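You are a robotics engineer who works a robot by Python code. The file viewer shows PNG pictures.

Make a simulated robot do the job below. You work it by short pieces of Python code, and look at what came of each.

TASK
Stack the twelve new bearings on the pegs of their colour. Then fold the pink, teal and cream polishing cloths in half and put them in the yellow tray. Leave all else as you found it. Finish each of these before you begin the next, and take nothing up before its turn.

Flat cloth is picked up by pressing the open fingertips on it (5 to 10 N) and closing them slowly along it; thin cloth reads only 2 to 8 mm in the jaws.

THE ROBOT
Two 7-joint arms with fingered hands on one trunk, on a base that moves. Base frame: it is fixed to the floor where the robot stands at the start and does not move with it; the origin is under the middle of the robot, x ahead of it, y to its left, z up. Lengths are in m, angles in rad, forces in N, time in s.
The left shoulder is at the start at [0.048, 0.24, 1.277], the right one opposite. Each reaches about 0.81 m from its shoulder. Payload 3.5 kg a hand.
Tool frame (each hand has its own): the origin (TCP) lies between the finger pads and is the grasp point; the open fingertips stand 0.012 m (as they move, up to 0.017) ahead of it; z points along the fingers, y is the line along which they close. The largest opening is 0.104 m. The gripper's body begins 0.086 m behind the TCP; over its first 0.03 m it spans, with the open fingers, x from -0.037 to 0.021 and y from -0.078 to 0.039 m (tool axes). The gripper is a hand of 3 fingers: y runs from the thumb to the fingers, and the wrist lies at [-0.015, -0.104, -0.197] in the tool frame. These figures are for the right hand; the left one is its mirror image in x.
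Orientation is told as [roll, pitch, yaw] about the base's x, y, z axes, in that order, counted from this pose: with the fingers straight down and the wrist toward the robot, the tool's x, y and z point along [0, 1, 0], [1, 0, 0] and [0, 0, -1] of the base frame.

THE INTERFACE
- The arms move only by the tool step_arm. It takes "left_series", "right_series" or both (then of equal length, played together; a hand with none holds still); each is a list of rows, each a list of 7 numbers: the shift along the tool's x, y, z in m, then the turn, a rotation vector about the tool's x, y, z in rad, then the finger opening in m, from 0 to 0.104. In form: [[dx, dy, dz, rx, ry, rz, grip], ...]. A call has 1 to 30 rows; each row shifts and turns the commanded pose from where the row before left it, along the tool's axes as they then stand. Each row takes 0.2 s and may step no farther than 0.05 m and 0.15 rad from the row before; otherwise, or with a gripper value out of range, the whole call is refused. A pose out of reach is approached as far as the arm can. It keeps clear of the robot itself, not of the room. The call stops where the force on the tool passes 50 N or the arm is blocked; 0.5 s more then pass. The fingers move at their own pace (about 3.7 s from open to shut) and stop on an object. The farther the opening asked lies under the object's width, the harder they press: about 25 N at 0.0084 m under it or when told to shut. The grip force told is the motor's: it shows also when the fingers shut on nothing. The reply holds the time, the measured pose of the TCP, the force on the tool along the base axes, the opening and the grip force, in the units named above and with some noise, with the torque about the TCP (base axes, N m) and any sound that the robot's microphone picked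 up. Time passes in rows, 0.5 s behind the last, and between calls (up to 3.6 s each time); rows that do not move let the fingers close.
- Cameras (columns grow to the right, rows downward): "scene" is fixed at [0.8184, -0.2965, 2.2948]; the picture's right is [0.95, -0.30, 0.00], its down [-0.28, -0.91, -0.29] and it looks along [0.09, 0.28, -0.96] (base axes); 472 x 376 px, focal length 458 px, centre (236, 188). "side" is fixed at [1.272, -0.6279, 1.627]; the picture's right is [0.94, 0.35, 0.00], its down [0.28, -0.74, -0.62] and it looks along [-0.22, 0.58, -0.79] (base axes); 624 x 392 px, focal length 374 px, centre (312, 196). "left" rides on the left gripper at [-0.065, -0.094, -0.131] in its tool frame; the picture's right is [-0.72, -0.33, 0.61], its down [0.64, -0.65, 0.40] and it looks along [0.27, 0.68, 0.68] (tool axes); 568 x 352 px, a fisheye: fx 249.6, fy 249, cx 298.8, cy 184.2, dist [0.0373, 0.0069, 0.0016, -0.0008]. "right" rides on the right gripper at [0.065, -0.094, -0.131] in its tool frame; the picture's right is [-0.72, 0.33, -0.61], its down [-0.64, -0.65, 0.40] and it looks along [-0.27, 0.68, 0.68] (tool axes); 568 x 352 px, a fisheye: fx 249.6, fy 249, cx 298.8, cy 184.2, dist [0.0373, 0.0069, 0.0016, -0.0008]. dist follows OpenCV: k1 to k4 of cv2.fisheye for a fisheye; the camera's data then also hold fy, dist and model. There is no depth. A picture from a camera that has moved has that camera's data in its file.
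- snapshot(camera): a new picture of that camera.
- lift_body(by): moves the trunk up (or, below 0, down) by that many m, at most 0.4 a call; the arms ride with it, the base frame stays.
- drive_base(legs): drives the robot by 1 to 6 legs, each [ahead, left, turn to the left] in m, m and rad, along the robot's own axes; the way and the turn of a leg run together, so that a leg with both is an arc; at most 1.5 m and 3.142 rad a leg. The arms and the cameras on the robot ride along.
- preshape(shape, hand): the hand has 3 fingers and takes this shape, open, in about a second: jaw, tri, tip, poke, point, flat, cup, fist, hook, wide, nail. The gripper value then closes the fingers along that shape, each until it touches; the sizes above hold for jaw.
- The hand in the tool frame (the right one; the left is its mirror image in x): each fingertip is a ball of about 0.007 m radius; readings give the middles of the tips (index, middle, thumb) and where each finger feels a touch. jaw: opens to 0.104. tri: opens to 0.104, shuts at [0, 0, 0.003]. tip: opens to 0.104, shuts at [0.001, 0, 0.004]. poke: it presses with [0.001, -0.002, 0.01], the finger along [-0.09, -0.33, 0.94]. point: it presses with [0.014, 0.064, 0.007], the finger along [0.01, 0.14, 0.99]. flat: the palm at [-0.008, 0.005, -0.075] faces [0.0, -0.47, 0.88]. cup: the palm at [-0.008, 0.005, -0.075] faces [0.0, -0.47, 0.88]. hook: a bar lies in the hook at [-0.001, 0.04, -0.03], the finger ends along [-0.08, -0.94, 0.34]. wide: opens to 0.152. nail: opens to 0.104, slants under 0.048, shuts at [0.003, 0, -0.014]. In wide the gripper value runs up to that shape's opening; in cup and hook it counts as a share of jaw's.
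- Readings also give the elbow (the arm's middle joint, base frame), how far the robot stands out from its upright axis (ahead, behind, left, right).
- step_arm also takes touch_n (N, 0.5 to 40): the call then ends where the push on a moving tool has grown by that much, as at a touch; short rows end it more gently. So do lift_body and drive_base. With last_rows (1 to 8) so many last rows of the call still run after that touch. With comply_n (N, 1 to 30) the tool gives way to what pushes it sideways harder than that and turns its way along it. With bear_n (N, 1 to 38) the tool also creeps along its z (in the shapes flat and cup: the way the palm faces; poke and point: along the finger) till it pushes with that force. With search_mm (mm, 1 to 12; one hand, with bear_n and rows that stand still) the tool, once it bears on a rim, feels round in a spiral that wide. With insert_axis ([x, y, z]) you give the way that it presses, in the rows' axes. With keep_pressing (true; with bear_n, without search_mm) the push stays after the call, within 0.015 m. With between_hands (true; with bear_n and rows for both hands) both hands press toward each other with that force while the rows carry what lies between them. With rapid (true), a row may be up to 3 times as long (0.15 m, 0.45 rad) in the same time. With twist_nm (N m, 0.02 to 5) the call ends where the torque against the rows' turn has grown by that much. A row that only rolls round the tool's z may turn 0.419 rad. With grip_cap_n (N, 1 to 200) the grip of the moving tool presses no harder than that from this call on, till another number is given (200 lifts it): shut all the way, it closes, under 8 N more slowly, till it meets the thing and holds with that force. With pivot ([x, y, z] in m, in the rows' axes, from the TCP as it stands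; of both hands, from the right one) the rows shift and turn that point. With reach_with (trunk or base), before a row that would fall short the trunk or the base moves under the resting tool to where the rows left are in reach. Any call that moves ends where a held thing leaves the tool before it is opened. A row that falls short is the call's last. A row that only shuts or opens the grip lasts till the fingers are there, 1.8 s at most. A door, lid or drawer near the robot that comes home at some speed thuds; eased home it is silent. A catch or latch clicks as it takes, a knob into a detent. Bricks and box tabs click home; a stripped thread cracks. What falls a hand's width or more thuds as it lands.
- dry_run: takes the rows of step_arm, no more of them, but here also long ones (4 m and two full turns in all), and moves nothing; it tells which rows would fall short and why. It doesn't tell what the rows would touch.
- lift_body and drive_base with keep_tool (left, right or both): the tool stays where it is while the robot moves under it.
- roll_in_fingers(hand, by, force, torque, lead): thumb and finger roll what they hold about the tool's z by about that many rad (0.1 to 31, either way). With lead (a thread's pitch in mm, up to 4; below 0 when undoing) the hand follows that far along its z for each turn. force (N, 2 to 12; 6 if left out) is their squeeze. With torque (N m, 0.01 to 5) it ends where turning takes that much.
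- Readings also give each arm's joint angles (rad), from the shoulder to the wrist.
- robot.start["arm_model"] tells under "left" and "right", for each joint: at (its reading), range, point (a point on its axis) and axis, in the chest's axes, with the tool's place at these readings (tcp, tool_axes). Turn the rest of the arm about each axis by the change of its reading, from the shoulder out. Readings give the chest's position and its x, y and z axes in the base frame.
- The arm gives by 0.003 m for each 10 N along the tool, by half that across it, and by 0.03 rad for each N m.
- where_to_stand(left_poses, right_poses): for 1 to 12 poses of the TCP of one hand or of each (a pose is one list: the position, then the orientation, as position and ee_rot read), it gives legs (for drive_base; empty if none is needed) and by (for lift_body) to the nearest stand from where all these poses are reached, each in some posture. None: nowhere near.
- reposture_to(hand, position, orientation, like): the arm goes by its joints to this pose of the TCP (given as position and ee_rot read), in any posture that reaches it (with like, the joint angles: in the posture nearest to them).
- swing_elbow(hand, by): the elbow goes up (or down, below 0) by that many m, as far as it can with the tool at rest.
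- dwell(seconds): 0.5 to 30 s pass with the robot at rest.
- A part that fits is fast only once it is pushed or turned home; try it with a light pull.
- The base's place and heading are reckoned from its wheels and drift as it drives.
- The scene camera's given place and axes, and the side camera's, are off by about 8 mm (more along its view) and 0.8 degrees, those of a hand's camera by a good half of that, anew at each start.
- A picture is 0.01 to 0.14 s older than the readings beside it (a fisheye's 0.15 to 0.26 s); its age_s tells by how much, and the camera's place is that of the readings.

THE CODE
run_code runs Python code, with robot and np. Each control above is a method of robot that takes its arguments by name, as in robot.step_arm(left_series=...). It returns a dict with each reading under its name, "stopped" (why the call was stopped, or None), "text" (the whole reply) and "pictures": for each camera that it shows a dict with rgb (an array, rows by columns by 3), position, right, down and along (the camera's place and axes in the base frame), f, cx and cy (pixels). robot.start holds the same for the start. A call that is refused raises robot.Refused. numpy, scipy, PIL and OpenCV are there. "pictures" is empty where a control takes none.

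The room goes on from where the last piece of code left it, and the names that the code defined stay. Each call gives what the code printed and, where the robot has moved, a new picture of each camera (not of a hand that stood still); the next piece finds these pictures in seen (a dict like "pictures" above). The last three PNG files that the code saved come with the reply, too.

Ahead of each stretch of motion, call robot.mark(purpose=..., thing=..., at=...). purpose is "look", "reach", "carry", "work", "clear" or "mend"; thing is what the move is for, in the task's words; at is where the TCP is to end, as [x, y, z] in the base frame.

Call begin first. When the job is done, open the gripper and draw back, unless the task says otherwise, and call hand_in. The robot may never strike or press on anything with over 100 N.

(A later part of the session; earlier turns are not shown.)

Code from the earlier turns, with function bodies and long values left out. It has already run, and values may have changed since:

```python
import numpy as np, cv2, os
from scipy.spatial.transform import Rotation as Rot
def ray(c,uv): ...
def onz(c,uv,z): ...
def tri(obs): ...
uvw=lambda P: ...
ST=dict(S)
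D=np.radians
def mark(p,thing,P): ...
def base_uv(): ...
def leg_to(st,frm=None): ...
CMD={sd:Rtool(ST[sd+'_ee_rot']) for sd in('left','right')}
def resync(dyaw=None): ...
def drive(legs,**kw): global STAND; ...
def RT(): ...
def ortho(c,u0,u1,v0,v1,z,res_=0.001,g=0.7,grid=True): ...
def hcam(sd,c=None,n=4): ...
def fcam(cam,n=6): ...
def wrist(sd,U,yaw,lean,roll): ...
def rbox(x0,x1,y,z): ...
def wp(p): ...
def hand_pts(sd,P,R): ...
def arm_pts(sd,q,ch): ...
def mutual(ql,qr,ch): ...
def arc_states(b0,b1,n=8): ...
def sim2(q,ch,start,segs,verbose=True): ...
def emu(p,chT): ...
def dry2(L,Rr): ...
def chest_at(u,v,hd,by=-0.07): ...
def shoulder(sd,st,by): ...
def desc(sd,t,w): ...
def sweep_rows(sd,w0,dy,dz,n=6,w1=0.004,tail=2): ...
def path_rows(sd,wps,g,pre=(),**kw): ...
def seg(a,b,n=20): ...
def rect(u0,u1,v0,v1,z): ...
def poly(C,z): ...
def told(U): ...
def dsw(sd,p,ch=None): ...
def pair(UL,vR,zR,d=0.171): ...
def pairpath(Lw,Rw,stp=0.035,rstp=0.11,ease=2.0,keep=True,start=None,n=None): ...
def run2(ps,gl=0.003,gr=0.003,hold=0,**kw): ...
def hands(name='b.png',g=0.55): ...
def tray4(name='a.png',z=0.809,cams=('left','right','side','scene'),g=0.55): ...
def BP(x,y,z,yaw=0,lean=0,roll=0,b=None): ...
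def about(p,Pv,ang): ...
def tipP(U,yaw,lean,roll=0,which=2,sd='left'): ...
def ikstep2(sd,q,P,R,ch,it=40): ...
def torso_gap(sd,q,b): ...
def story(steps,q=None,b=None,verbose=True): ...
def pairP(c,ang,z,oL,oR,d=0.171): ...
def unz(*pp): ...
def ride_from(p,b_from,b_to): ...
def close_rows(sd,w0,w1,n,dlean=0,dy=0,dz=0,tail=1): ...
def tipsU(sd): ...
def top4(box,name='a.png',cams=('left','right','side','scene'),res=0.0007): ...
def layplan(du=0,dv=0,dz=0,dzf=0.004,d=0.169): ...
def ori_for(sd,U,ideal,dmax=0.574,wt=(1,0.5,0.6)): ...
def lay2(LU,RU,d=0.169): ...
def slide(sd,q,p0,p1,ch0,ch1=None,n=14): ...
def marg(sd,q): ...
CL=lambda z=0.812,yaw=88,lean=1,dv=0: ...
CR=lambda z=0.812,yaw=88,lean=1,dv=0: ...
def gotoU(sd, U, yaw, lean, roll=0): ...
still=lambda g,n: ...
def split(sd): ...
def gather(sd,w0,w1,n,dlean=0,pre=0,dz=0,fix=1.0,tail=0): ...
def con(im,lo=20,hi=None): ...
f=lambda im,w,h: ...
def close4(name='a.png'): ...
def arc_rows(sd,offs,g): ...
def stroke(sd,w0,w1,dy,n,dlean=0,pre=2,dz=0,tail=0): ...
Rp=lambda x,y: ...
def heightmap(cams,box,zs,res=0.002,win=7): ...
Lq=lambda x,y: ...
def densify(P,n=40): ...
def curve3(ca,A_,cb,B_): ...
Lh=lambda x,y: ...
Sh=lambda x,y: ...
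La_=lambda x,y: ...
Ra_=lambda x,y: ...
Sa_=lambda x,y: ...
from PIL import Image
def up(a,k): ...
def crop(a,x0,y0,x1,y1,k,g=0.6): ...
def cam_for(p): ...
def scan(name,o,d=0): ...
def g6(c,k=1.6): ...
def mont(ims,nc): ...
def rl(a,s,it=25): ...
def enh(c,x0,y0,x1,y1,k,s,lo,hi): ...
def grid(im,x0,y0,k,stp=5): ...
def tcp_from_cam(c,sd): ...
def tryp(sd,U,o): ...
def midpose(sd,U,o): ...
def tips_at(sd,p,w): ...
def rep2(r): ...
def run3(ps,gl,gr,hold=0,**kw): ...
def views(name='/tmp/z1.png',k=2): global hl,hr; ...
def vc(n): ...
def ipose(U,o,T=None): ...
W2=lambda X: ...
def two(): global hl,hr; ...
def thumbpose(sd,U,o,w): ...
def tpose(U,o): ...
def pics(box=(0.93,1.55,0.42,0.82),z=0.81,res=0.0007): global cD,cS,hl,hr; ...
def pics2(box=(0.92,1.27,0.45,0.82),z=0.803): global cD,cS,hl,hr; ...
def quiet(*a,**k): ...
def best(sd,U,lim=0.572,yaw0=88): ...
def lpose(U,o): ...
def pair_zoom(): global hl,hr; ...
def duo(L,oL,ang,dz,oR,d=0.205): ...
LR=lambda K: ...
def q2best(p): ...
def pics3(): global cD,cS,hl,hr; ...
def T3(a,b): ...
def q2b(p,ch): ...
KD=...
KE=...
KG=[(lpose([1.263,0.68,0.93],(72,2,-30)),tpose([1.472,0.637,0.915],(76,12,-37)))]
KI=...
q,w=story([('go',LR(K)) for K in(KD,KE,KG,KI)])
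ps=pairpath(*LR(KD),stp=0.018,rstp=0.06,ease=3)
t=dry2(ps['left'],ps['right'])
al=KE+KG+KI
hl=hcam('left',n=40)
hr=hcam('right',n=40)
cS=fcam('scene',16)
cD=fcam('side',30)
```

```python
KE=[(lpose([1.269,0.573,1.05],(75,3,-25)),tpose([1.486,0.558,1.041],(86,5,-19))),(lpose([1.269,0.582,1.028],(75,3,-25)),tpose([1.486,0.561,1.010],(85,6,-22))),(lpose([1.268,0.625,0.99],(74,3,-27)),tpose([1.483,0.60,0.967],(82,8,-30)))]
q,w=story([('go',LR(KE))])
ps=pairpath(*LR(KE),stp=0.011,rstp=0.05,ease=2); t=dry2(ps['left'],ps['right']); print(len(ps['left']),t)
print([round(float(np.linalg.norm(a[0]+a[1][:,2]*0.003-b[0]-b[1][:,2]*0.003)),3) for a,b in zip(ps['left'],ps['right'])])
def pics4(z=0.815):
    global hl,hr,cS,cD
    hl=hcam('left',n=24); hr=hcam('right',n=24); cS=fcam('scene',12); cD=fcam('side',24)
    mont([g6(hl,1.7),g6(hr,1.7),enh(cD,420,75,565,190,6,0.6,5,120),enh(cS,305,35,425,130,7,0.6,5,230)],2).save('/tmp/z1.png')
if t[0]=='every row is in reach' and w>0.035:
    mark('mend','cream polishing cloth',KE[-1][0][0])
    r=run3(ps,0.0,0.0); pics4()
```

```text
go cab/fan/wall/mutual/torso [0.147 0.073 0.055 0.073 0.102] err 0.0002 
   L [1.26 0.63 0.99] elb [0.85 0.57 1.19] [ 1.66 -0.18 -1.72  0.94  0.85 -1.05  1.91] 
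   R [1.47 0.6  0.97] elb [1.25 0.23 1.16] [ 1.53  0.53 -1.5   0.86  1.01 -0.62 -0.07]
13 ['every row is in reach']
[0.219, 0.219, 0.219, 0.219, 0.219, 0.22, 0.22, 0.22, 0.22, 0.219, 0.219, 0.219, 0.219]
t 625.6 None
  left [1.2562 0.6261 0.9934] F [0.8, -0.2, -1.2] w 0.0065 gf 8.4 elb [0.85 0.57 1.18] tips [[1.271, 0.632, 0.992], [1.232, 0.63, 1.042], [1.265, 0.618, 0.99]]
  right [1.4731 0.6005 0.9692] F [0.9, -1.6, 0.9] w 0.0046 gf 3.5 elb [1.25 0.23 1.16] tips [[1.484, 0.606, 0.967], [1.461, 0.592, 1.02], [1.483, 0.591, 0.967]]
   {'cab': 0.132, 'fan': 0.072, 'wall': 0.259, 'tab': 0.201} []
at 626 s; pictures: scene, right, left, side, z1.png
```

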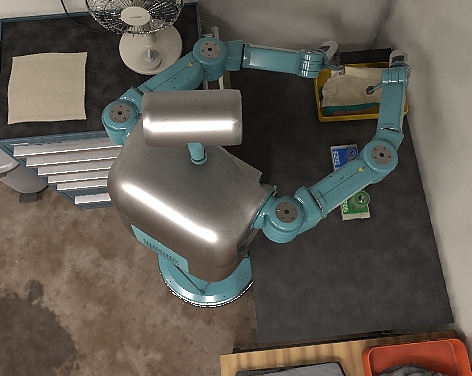

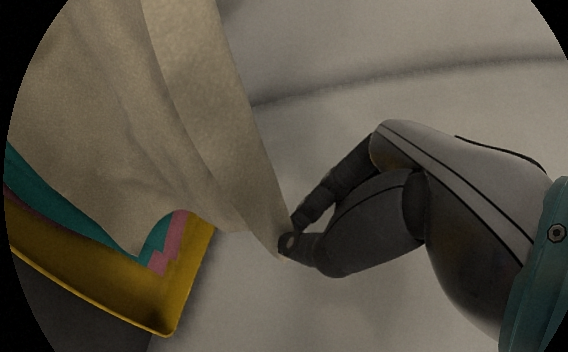

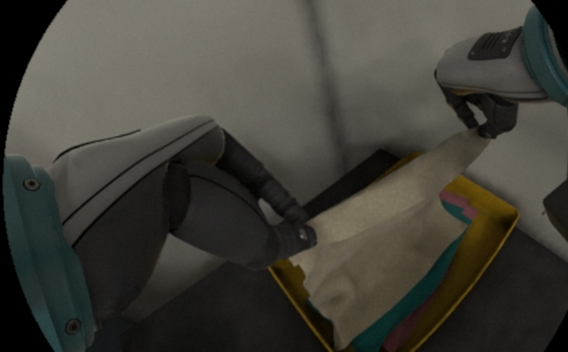

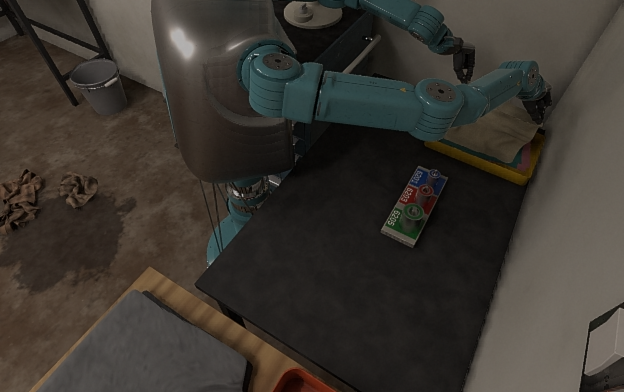

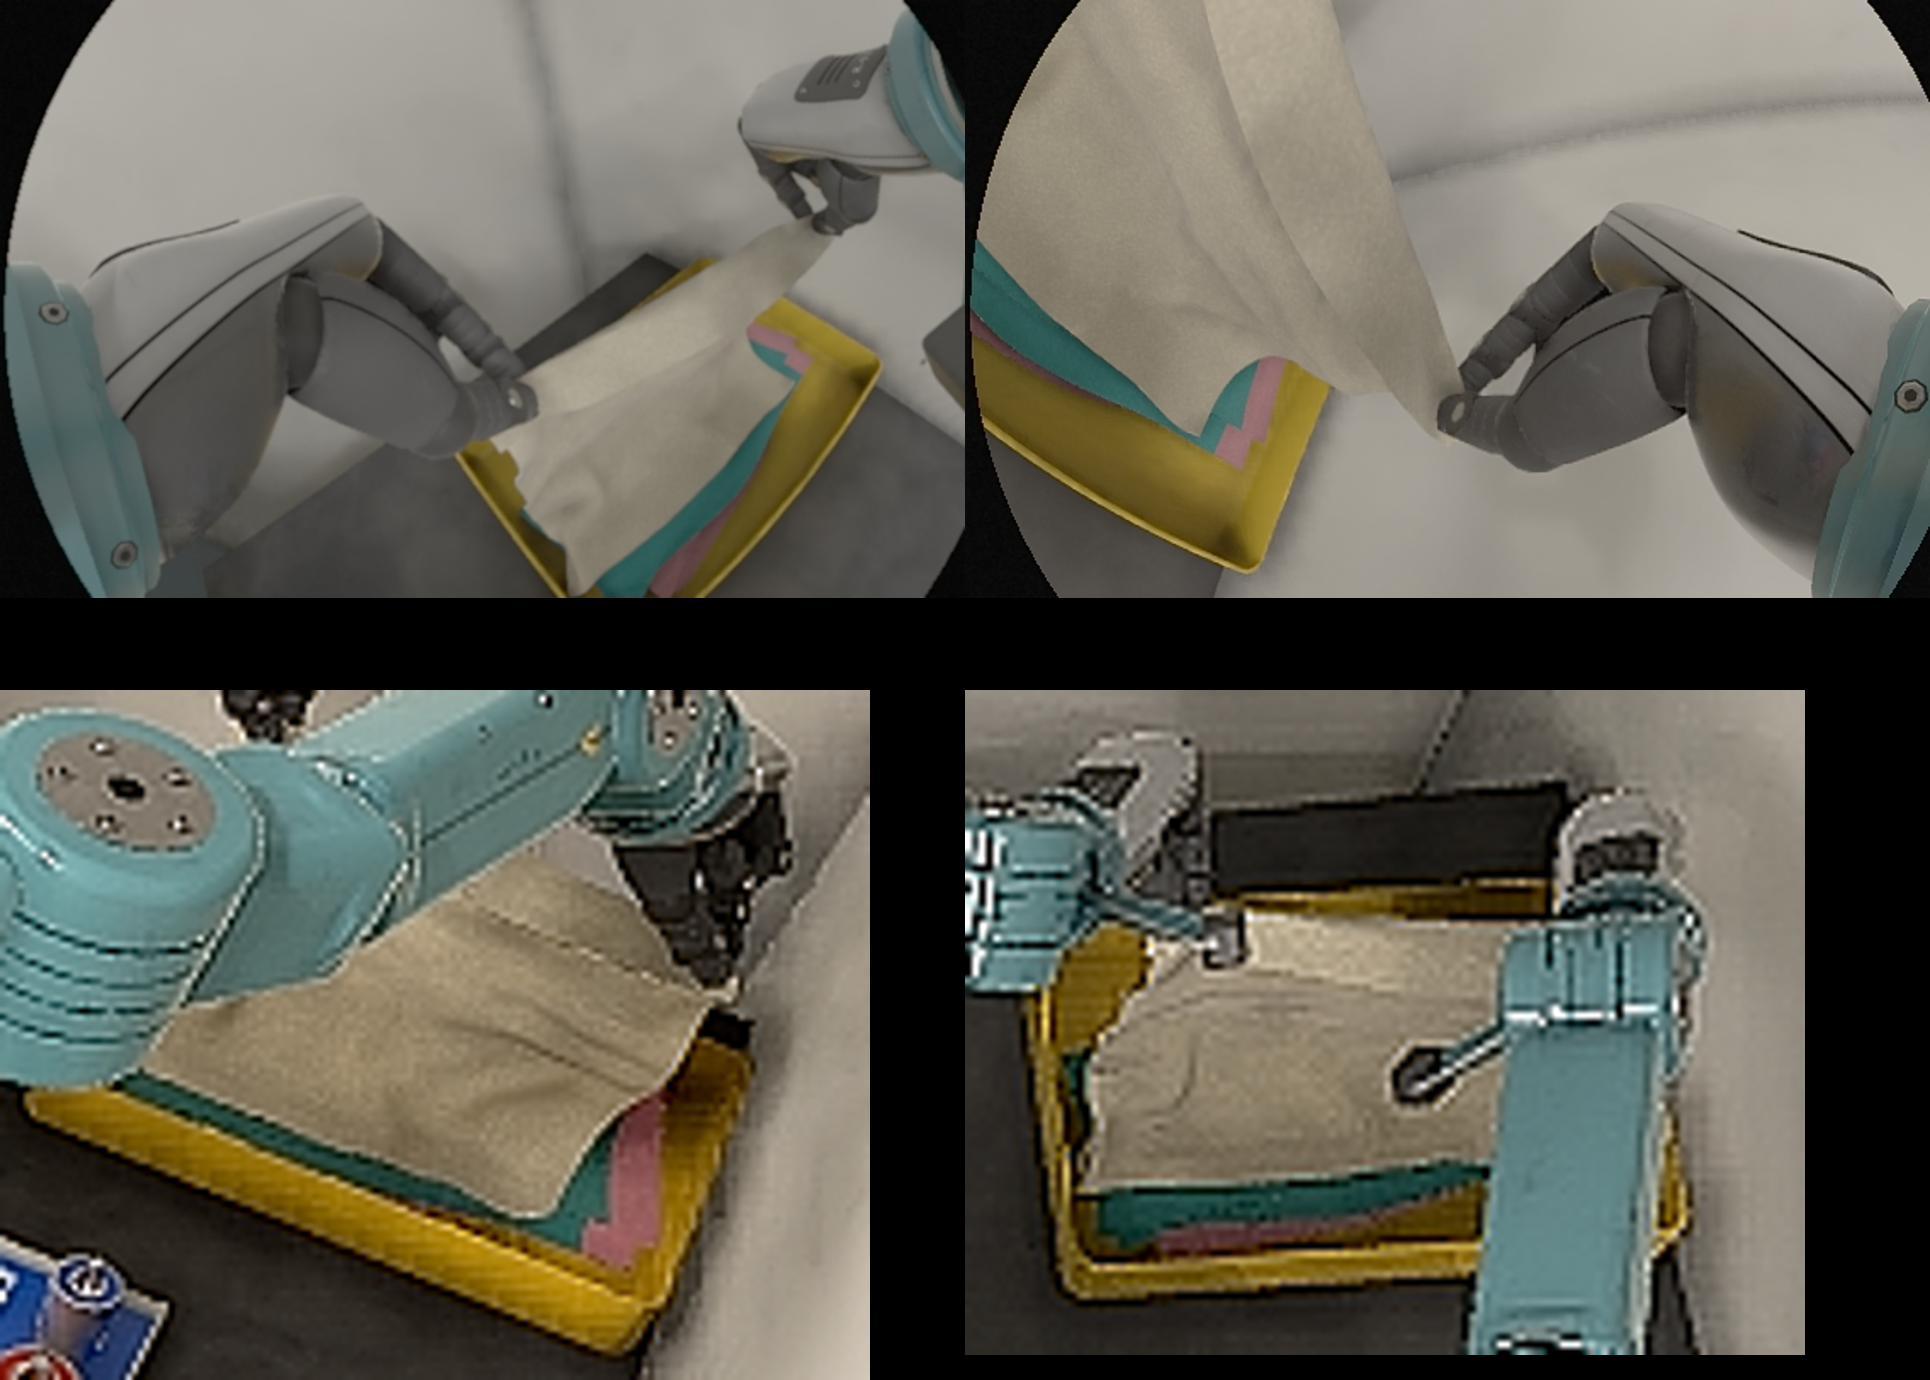

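```python
hl=hcam('left',n=50); hr=hcam('right',n=50)
mont([grid(enh(hr,60,170,220,300,6,0.6,3,120),60,170,6,20),grid(enh(hl,390,165,510,295,6,1.0,3,120),390,165,6,20)],2).save('/tmp/z1.png')
Image.fromarray(np.concatenate([ortho(c_,1.21,1.55,0.50,0.68,0.816,res_=0.0004,g=0.55) for c_ in(hl,hr,cS,cD)],1)).save('/tmp/z2.png')
```

```text
at 626 s; pictures: z1.png, z2.png
```

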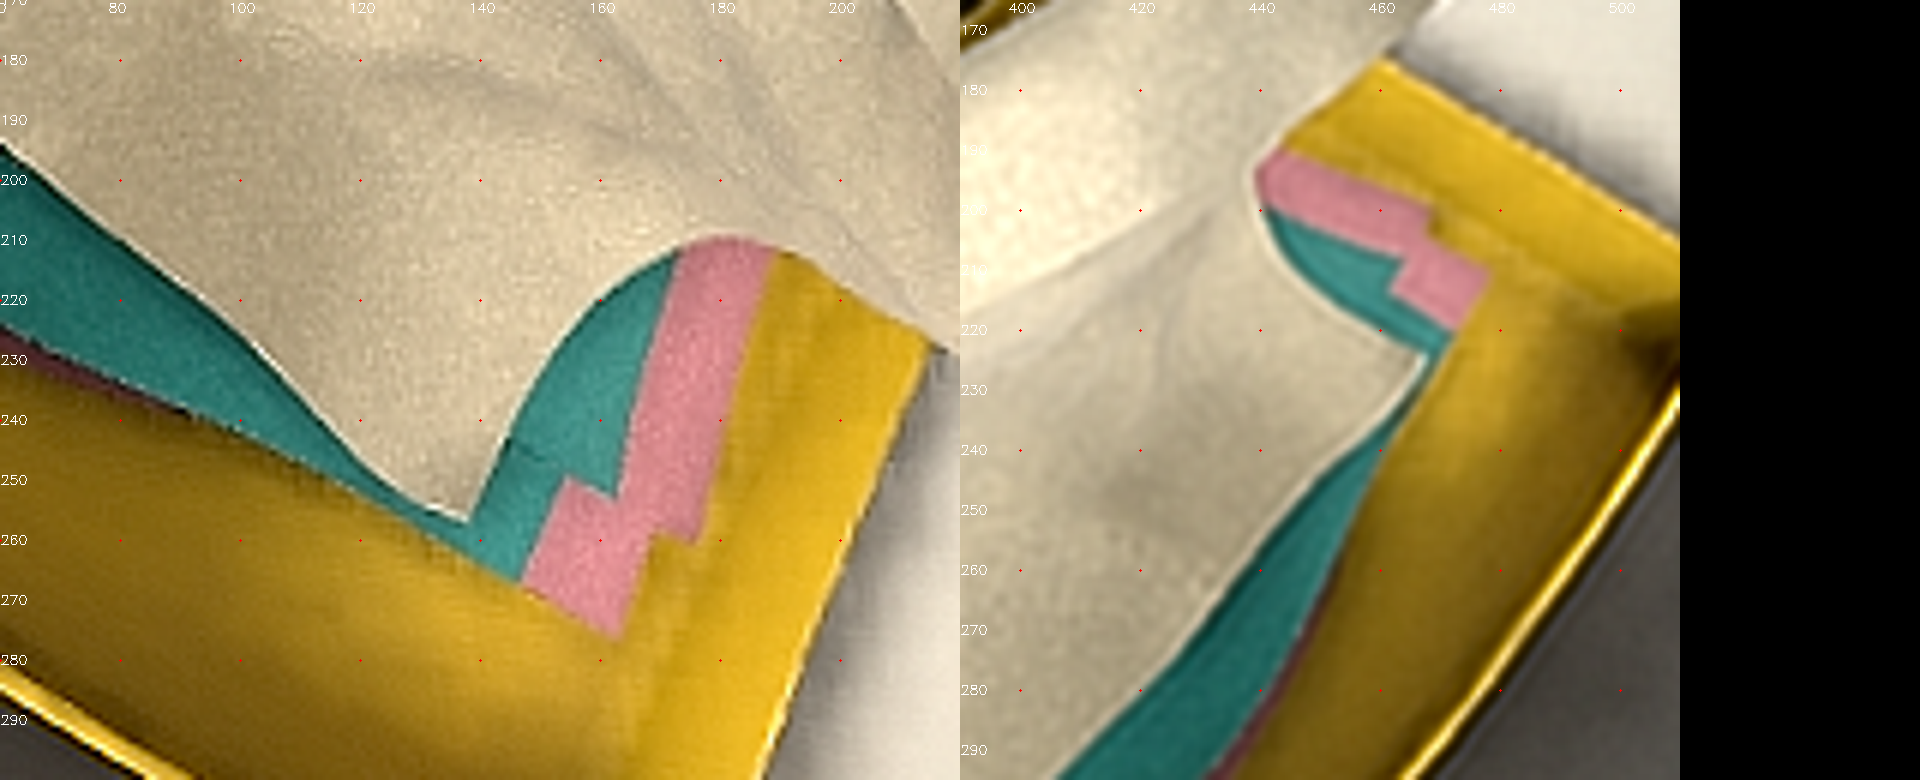

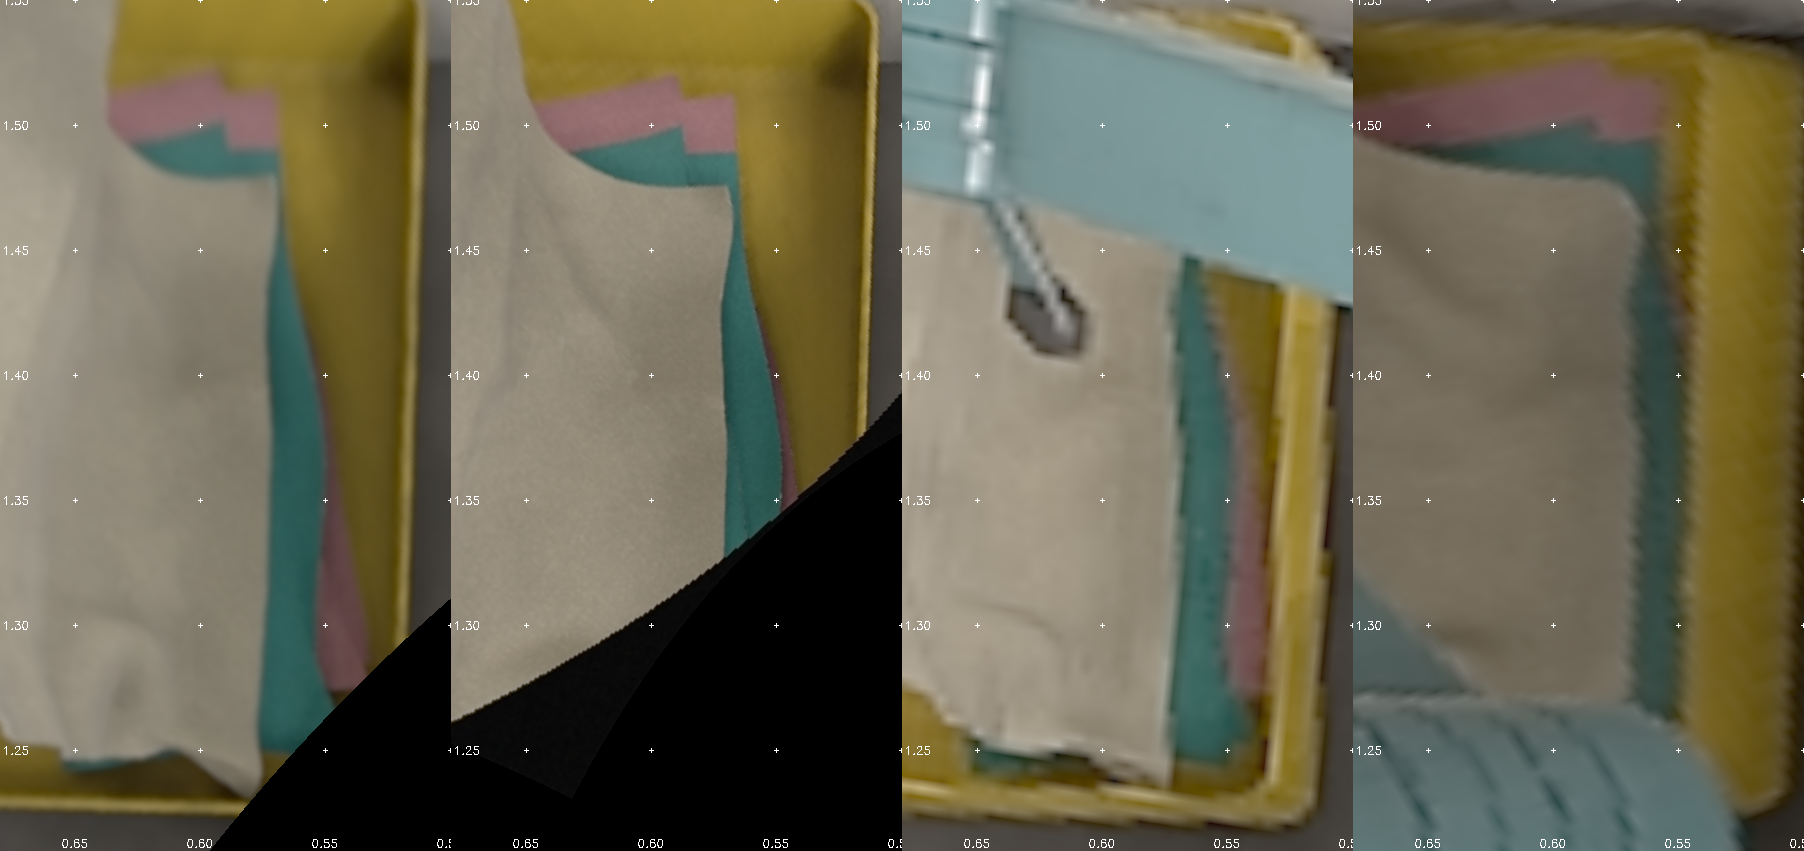

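```python
def curve3(pr,pl,cr=None,cl=None):
    cr=cr or hr; cl=cl or hl; pl=np.array(pl,float); s=np.r_[0,np.cumsum(np.linalg.norm(np.diff(pl,axis=0),axis=1))]; ss=np.linspace(0,s[-1],400); Q=np.c_[np.interp(ss,s,pl[:,0]),np.interp(ss,s,pl[:,1])]
    out=[]
    for p in pr:
        R_=[tri([(cr,np.array(p,float)),(cl,q)]) for q in Q]; e=np.array([sum(x[1]) for x in R_]); i=e.argmin(); out.append(uvw(R_[i][0])); print(p,out[-1].round(3),round(e[i],4),Q[i].round(0))
    return np.array(out)
C=curve3([(137.5,257),(143,245),(150,231),(159,220),(170,212.5),(181,209.5),(192,212),(203,219),(215,227)],[(467.5,224.5),(456,218),(447,210),(441,201),(439,194),(444,189),(460,174),(468,166)])
print(np.linalg.norm(np.diff(C,axis=0),axis=1).cumsum().round(3),np.linalg.norm(C[-1]-np.array(tipsU('right'))[0]))
```

```text
(137.5, 257) [1.471 0.569 0.826] 0.0031 [468. 224.]
(143, 245) [1.464 0.577 0.835] 0.0001 [462. 222.]
(150, 231) [1.464 0.592 0.835] 0.0001 [454. 216.]
(159, 220) [1.467 0.606 0.835] 0.0001 [447. 210.]
(170, 212.5) [1.474 0.62  0.835] 0.0001 [441. 202.]
(181, 209.5) [1.483 0.63  0.837] 0.0 [439. 194.]
(192, 212) [1.474 0.618 0.867] 0.0 [446. 187.]
(203, 219) [1.477 0.612 0.883] 0.0001 [453. 180.]
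(215, 227) [1.481 0.606 0.896] 0.0001 [460. 174.]
[0.014 0.028 0.043 0.059 0.072 0.105 0.122 0.137] 0.0712841529922917
at 626 s; pictures: none, as the robot has not moved
```

```python
KG=[(lpose([1.265,0.662,0.968],(73,2,-29)),tpose([1.478,0.638,0.957],(78,11,-35))),(lpose([1.262,0.688,0.935],(72,2,-31)),tpose([1.472,0.648,0.932],(75,13,-38))),(lpose([1.261,0.682,0.92],(72,2,-31)),tpose([1.471,0.640,0.912],(75,13,-38)))]
KI=[(lpose([1.26,0.635,0.885],(72,1,-31)),tpose([1.472,0.622,0.875],(76,12,-38))),(lpose([1.26,0.608,0.845],(72,0,-31)),tpose([1.473,0.61,0.848],(77,11,-38)))]
q,w=story([('go',LR(KG)),('go',LR(KI))]); print(['%.3f %.3f'%(dsw('left',k[0]),dsw('right',k[1])) for k in KG+KI])
ps=pairpath(*LR(KG),stp=0.011,rstp=0.05,ease=2); t=dry2(ps['left'],ps['right']); print(len(ps['left']),t)
print([round(float(np.linalg.norm(a[0]+a[1][:,2]*0.003-b[0]-b[1][:,2]*0.003)),3) for a,b in zip(ps['left'],ps['right'])])
if t[0]=='every row is in reach' and w>0.035:
    mark('mend','cream polishing cloth',KG[-1][0][0])
    r=run3(ps,0.0,0.0); pics4()
```

```text
go cab/fan/wall/mutual/torso [0.091 0.062 0.061 0.048 0.114] err 0.0001 
   L [1.25 0.68 0.92] elb [0.83 0.58 1.14] [ 1.46 -0.12 -1.62  0.75  0.73 -0.78  1.76] 
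   R [1.46 0.64 0.91] elb [1.21 0.29 1.13] [ 1.43  0.27 -1.58  0.6   0.46 -0.55  0.48]
go cab/fan/wall/mutual/torso [0.052 0.068 0.066 0.04  0.089] err 0.0002 
   L [1.25 0.61 0.85] elb [0.84 0.55 1.1 ] [ 1.32 -0.2  -1.7   0.77  0.55 -0.8   1.99] 
   R [1.46 0.61 0.85] elb [1.21 0.27 1.1 ] [ 1.32  0.31 -1.6   0.59  0.36 -0.45  0.56]
['0.551 0.567', '0.560 0.573', '0.559 0.572', '0.552 0.570', '0.557 0.572']
12 ['every row is in reach']
[0.22, 0.219, 0.218, 0.217, 0.216, 0.216, 0.216, 0.215, 0.215, 0.215, 0.216, 0.216]
t 628.6 None
  left [1.2499 0.6827 0.9226] F [1.5, -0.3, -0.5] w 0.0065 gf 7.6 elb [0.83 0.58 1.13] tips [[1.265, 0.688, 0.921], [1.223, 0.69, 0.969], [1.259, 0.674, 0.92]]
  right [1.4609 0.6399 0.9147] F [1.1, -1.4, 1.3] w 0.0046 gf 3.5 elb [1.21 0.29 1.12] tips [[1.473, 0.646, 0.913], [1.44, 0.633, 0.961], [1.47, 0.63, 0.912]]
   {'cab': 0.087, 'fan': 0.069, 'wall': 0.201, 'tab': 0.126} []
at 629 s; pictures: scene, right, left, side, z1.png
```

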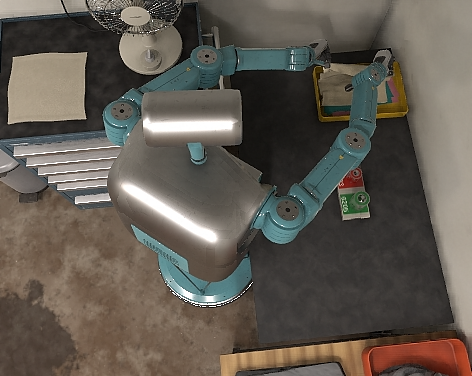

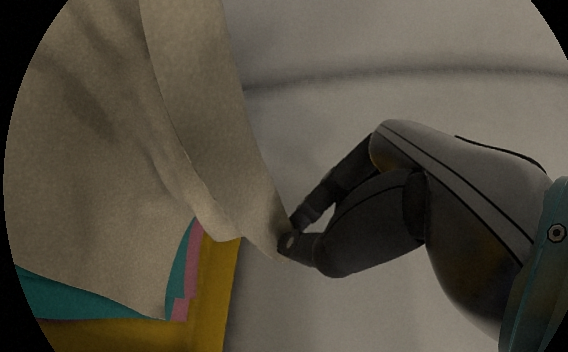

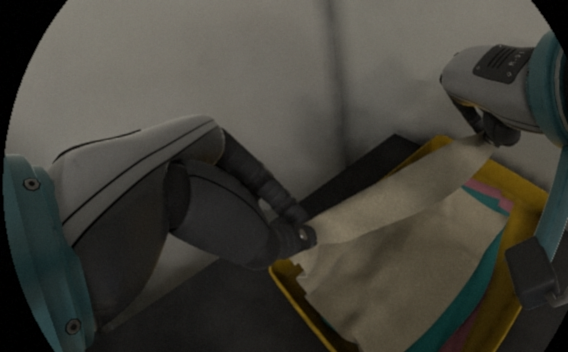

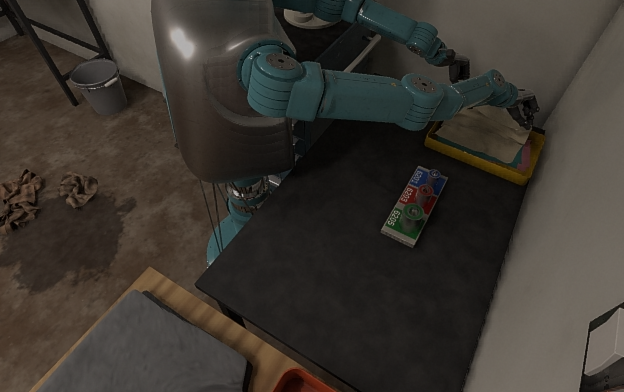

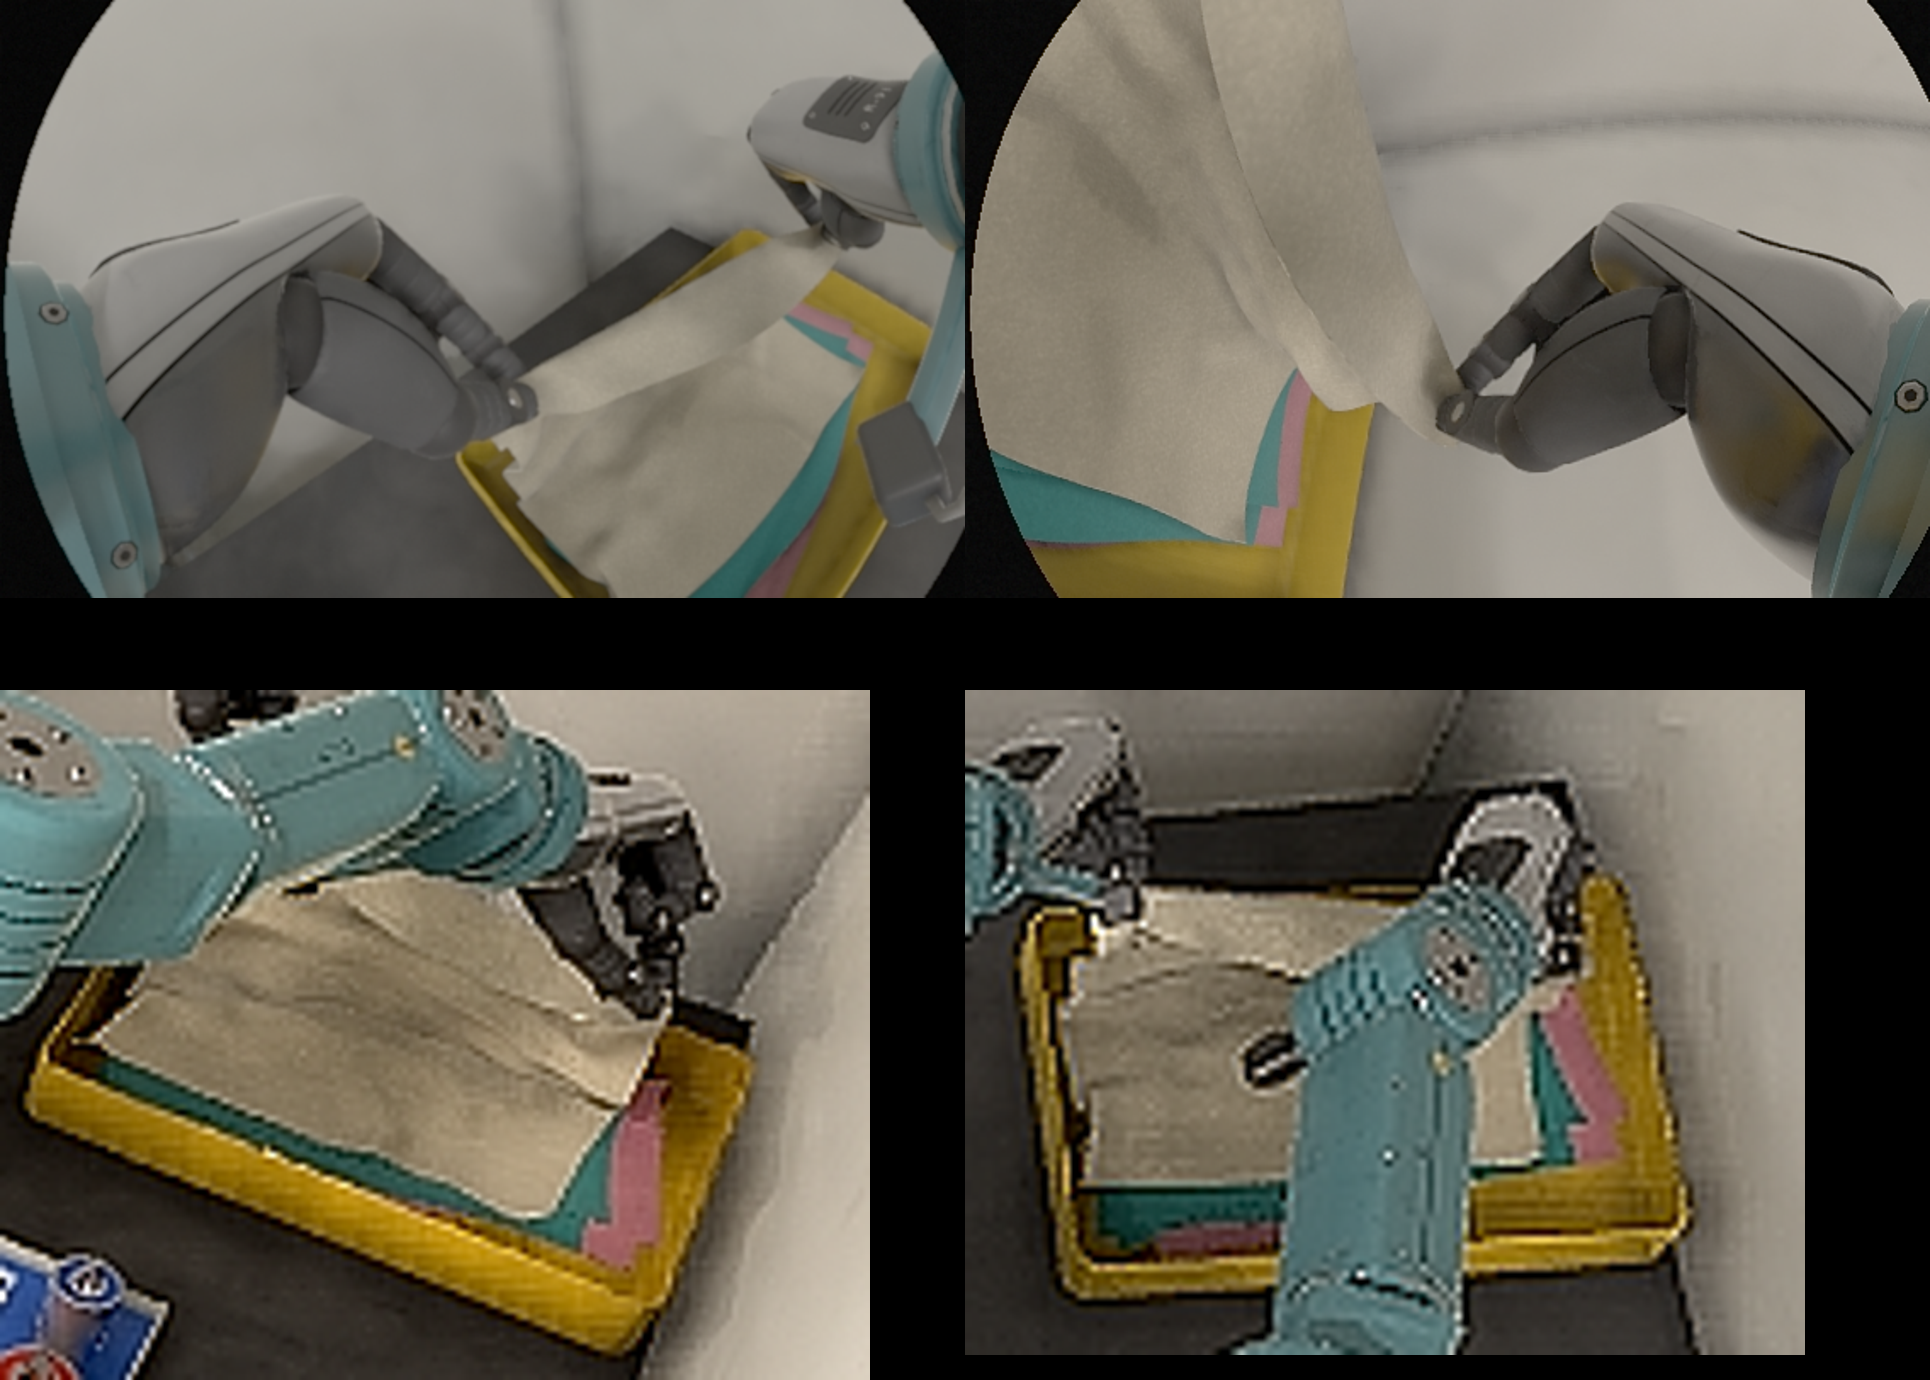

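```python
hl=hcam('left',n=50); hr=hcam('right',n=50); cD=fcam('side',60)
mont([grid(enh(hr,130,150,310,335,5,0.6,3,120),130,150,5,20),grid(enh(cD,495,110,545,170,15,0.6,5,120),495,110,15,10)],2).save('/tmp/z1.png')
Image.fromarray(np.concatenate([ortho(c_,1.21,1.55,0.52,0.74,0.82,res_=0.00045,g=0.55) for c_ in(hl,hr,cS,cD)],1)).save('/tmp/z2.png')
print(uvw(hr['position']),uvw(hl['position']),uvw(cD['position']))
```

```text
[1.3194 0.5739 0.9539] [1.2207 0.5926 1.0576] [ 1.3647 -0.3781  1.6328]
at 629 s; pictures: z1.png, z2.png
```

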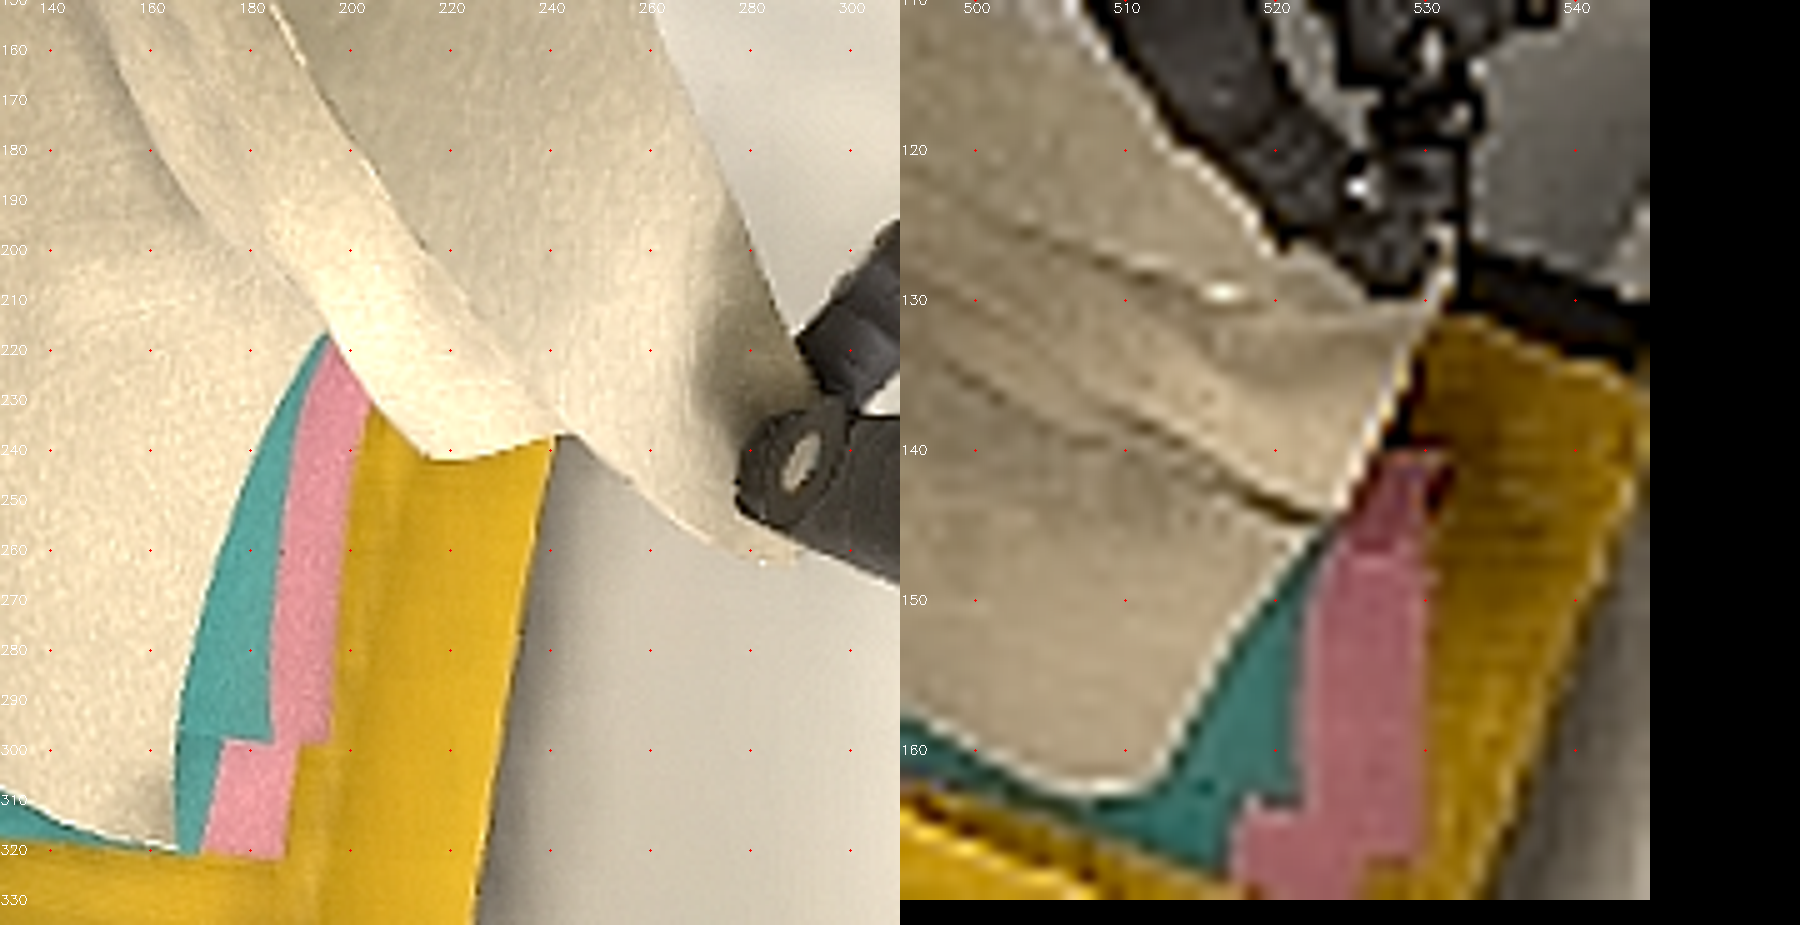

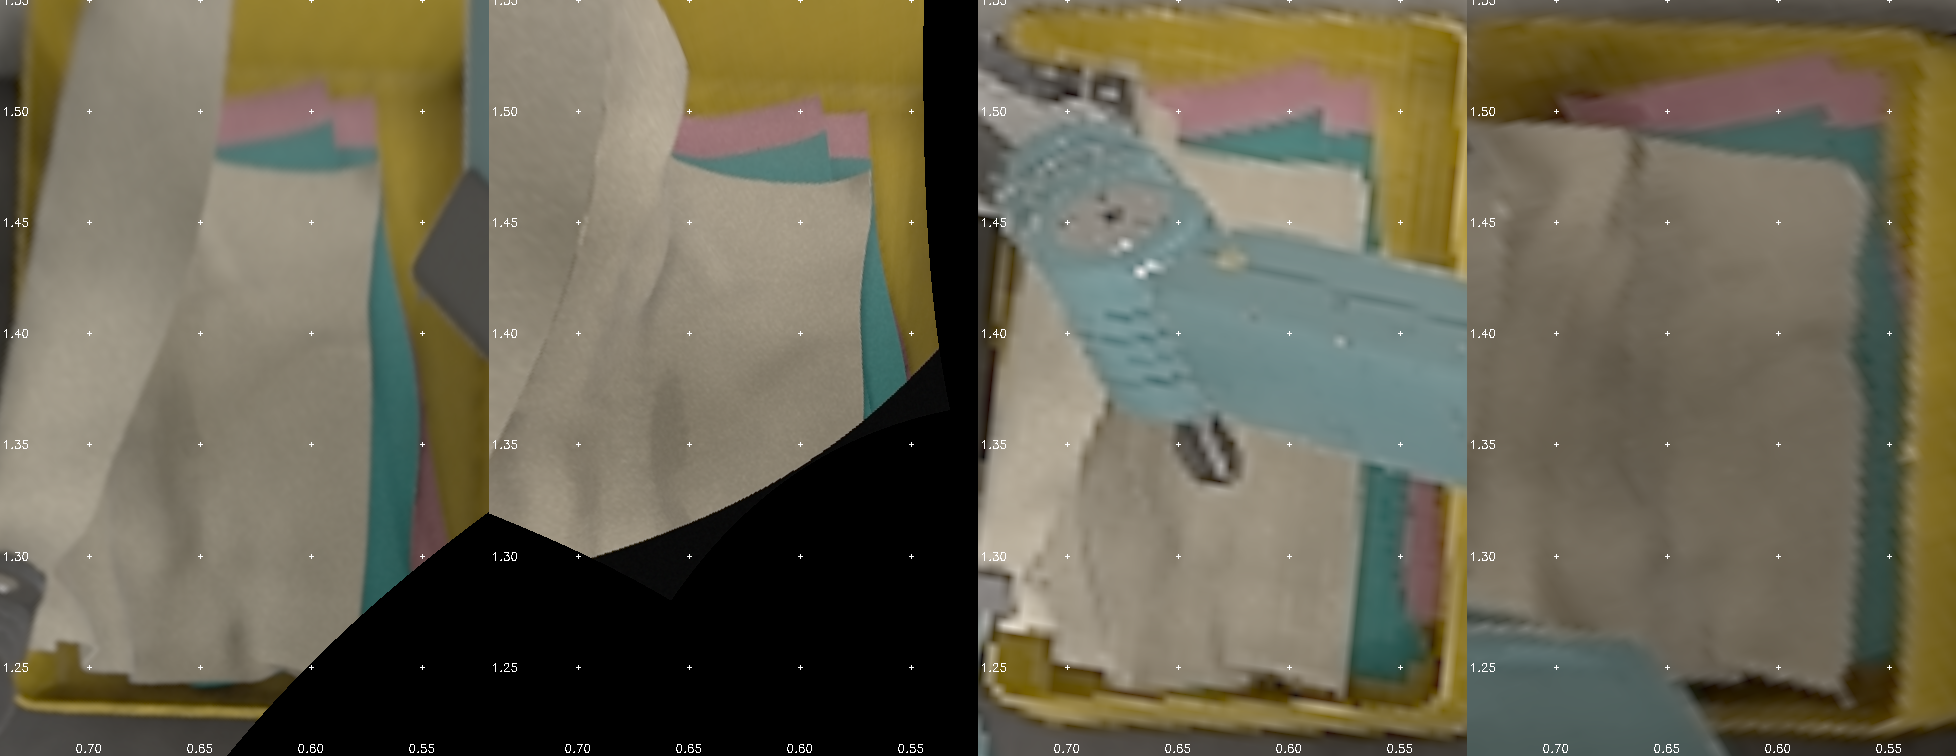

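```python
def onu(c,uv,u):
    d=ray(c,np.array(uv,float)); o=uvw(c['position']); e=uvw(c['position']+d)-o; return (o+e*(u-o[0])/e[0]).round(3)
for k,a_,b_ in(('lip',(216,241.5),(523.8,144.5)),('B2',(165,319),(512,162))):
    P,e=tri([(hr,np.array(a_,float)),(cD,np.array(b_,float))]); print(k,uvw(P).round(4),np.round(e,4))
for p in((165,319),(166,290),(174,255),(186,230),(196,216),(205,232),(216,241.5),(230,240),(244,236.5)):
    print(p,[onu(hr,p,u).tolist() for u in(1.472,1.482)])
```

```text
lip [1.4869 0.638  0.8425] [0.0001 0.0001]
B2 [1.4753 0.5701 0.8204] [0.0022 0.0022]
(165, 319) [[1.472, 0.569, 0.821], [1.482, 0.569, 0.812]]
(166, 290) [[1.472, 0.591, 0.816], [1.482, 0.592, 0.807]]
(174, 255) [[1.472, 0.619, 0.815], [1.482, 0.622, 0.806]]
(186, 230) [[1.472, 0.642, 0.821], [1.482, 0.646, 0.812]]
(196, 216) [[1.472, 0.654, 0.827], [1.482, 0.66, 0.819]]
(205, 232) [[1.472, 0.64, 0.84], [1.482, 0.644, 0.833]]
(216, 241.5) [[1.472, 0.632, 0.852], [1.482, 0.636, 0.846]]
(230, 240) [[1.472, 0.634, 0.864], [1.482, 0.638, 0.858]]
(244, 236.5) [[1.472, 0.637, 0.875], [1.482, 0.641, 0.87]]
at 629 s; pictures: none, as the robot has not moved
```

```python
b0=base_uv(); b1=np.array([b0[0],b0[1],b0[2]+D(4.2)]); ch1=chest_at(*b1)
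oL2=(66,2,-31); oR2=(75,13,-38)
KA=[(lpose([1.259,0.674,0.926],oL2),tpose([1.470,0.650,0.938],oR2))]
KB=[(lpose([1.259,0.674,0.924],oL2),tpose([1.468,0.675,0.932],oR2)),(lpose([1.259,0.668,0.916],oL2),tpose([1.467,0.668,0.908],oR2))]
KI=[(lpose([1.258,0.635,0.885],(64,2,-31)),tpose([1.470,0.64,0.878],(77,11,-37))),(lpose([1.257,0.608,0.845],(62,2,-31)),tpose([1.473,0.612,0.846],(80,8,-35)))]
q,w=story([('go',LR(KA)),('keep',b1),('go',LR(KB)),('go',LR(KI))]); print(w,['%.3f %.3f'%(dsw('left',k[0],ch1),dsw('right',k[1],ch1)) for k in KA+KB+KI]); print(leg_to(b1))
```

```text
go cab/fan/wall/mutual/torso [0.09  0.054 0.067 0.049 0.116] err 0.0001 
   L [1.25 0.67 0.93] elb [0.82 0.59 1.14] [ 1.46 -0.07 -1.58  0.82  0.77 -0.75  1.64] 
   R [1.46 0.65 0.94] elb [1.2  0.3  1.14] [ 1.46  0.26 -1.54  0.59  0.51 -0.58  0.4 ]
keep cab/fan/wall/mutual/torso [0.09  0.057 0.067 0.052 0.095] err 0.0002 
   L [1.25 0.67 0.93] elb [0.83 0.55 1.14] [ 1.45 -0.24 -1.57  0.58  0.87 -0.68  1.47] 
   R [1.46 0.65 0.94] elb [1.23 0.28 1.14] [ 1.45  0.45 -1.54  0.82  0.44 -0.67  0.5 ]
go cab/fan/wall/mutual/torso [0.087 0.09  0.068 0.042 0.093] err 0.0001 
   L [1.25 0.67 0.92] elb [0.83 0.55 1.13] [ 1.43 -0.25 -1.58  0.58  0.84 -0.67  1.5 ] 
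   R [1.46 0.67 0.91] elb [1.2  0.32 1.12] [ 1.41  0.29 -1.55  0.53  0.45 -0.54  0.48]
go cab/fan/wall/mutual/torso [0.049 0.088 0.067 0.045 0.075] err 0.0002 
   L [1.25 0.61 0.85] elb [0.83 0.53 1.09] [ 1.3  -0.28 -1.67  0.63  0.66 -0.59  1.67] 
   R [1.46 0.61 0.85] elb [1.23 0.27 1.1 ] [ 1.33  0.48 -1.59  0.74  0.54 -0.46  0.4 ]
0.054 ['0.572 0.555', '0.573 0.575', '0.572 0.575', '0.567 0.566', '0.570 0.562']
[0.0, 0.0, 0.07330382858376183]
at 629 s; pictures: none, as the robot has not moved
```

```python
KA=[(lpose([1.259,0.670,0.924],oL2),tpose([1.470,0.650,0.938],oR2))]
KB=[(lpose([1.259,0.671,0.923],oL2),tpose([1.468,0.675,0.932],oR2)),(lpose([1.259,0.666,0.916],oL2),tpose([1.467,0.668,0.908],oR2))]
ps=pairpath(*LR(KA),stp=0.011,rstp=0.05,ease=1.5); t=dry2(ps['left'],ps['right']); print(len(ps['left']),t)
if t[0]=='every row is in reach':
    mark('mend','cream polishing cloth',KA[-1][1][0])
    r=run3(ps,0.0,0.0)
    C0={sd:CMD[sd].copy() for sd in CMD}
    r=drive([leg_to(b1)],keep_tool='both'); resync(); rep2(r); print(r['text'][:300])
    print([np.degrees(Rot.from_matrix(C0[sd].T@CMD[sd]).magnitude()).round(2) for sd in CMD])
    ps=pairpath(*LR(KB),stp=0.009,rstp=0.05,ease=1.5); t=dry2(ps['left'],ps['right']); print(len(ps['left']),t)
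    if t[0]=='every row is in reach' and r['stopped'] is None:
        mark('mend','cream polishing cloth',KB[-1][1][0])
        r=run3(ps,0.0,0.0)
    pics4()
```

```text
5 ['every row is in reach']
t 630.1 None
  left [1.2473 0.6703 0.9272] F [1.2, 0.3, -0.6] w 0.0065 gf 7.9 elb [0.82 0.59 1.13] tips [[1.263, 0.675, 0.926], [1.221, 0.681, 0.973], [1.255, 0.662, 0.924]]
  right [1.459  0.6503 0.9404] F [1.1, -1.9, 0.7] w 0.0046 gf 3.9 elb [1.2  0.3  1.14] tips [[1.471, 0.656, 0.939], [1.438, 0.643, 0.987], [1.468, 0.641, 0.937]]
   {'cab': 0.088, 'fan': 0.054, 'wall': 0.215, 'tab': 0.13} []
base [0.7614 0.1863] 56.66120558985931
t 631.6 None
  left [1.2472 0.6703 0.9274] F [0.8, 0.1, -1.0] w 0.0065 gf 8.2 elb [0.83 0.56 1.14] tips [[1.262, 0.675, 0.926], [1.221, 0.681, 0.974], [1.255, 0.662, 0.925]]
  right [1.4592 0.6504 0.9408] F [1.0, -0.5, 0.9] w 0.0046 gf 3.7 elb [1.24 0.29 1.14] tips [[1.472, 0.656, 0.939], [1.439, 0.643, 0.987], [1.468, 0.641, 0.938]]
   {'cab': 0.091, 'fan': 0.087, 'wall': 0.215, 'tab': 0.131} []
clock: 631.6
left_position: [1.3496, 0.4282, 0.9274]
left_ee_rot: [-0.541, -0.03, 0.974]
left_force: [0.8, 0.1, -1.0]
left_wrist_torque: [0.05, 0.04, -0.01]
left_grip_width: 0.0065
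left_gripper_force: 8.2
left_shape: tip
left_fingertips: [[-0.0017, 0.0067, 0.0032], [0.0079, -0.0027, -0.0587], [-0.00
[np.float64(0.54), np.float64(0.27)]
8 ['every row is in reach']
t 633.8 None
  left [1.2476 0.6667 0.9188] F [1.6, -0.1, -0.7] w 0.0065 gf 7.5 elb [0.83 0.55 1.13] tips [[1.263, 0.671, 0.917], [1.222, 0.678, 0.965], [1.255, 0.658, 0.916]]
  right [1.4562 0.668  0.9105] F [1.1, -1.3, 1.1] w 0.0046 gf 4.0 elb [1.2  0.32 1.12] tips [[1.469, 0.674, 0.909], [1.436, 0.661, 0.957], [1.465, 0.658, 0.907]]
   {'cab': 0.087, 'fan': 0.091, 'wall': 0.22, 'tab': 0.122} []
at 634 s; pictures: scene, right, left, side, z1.png
```

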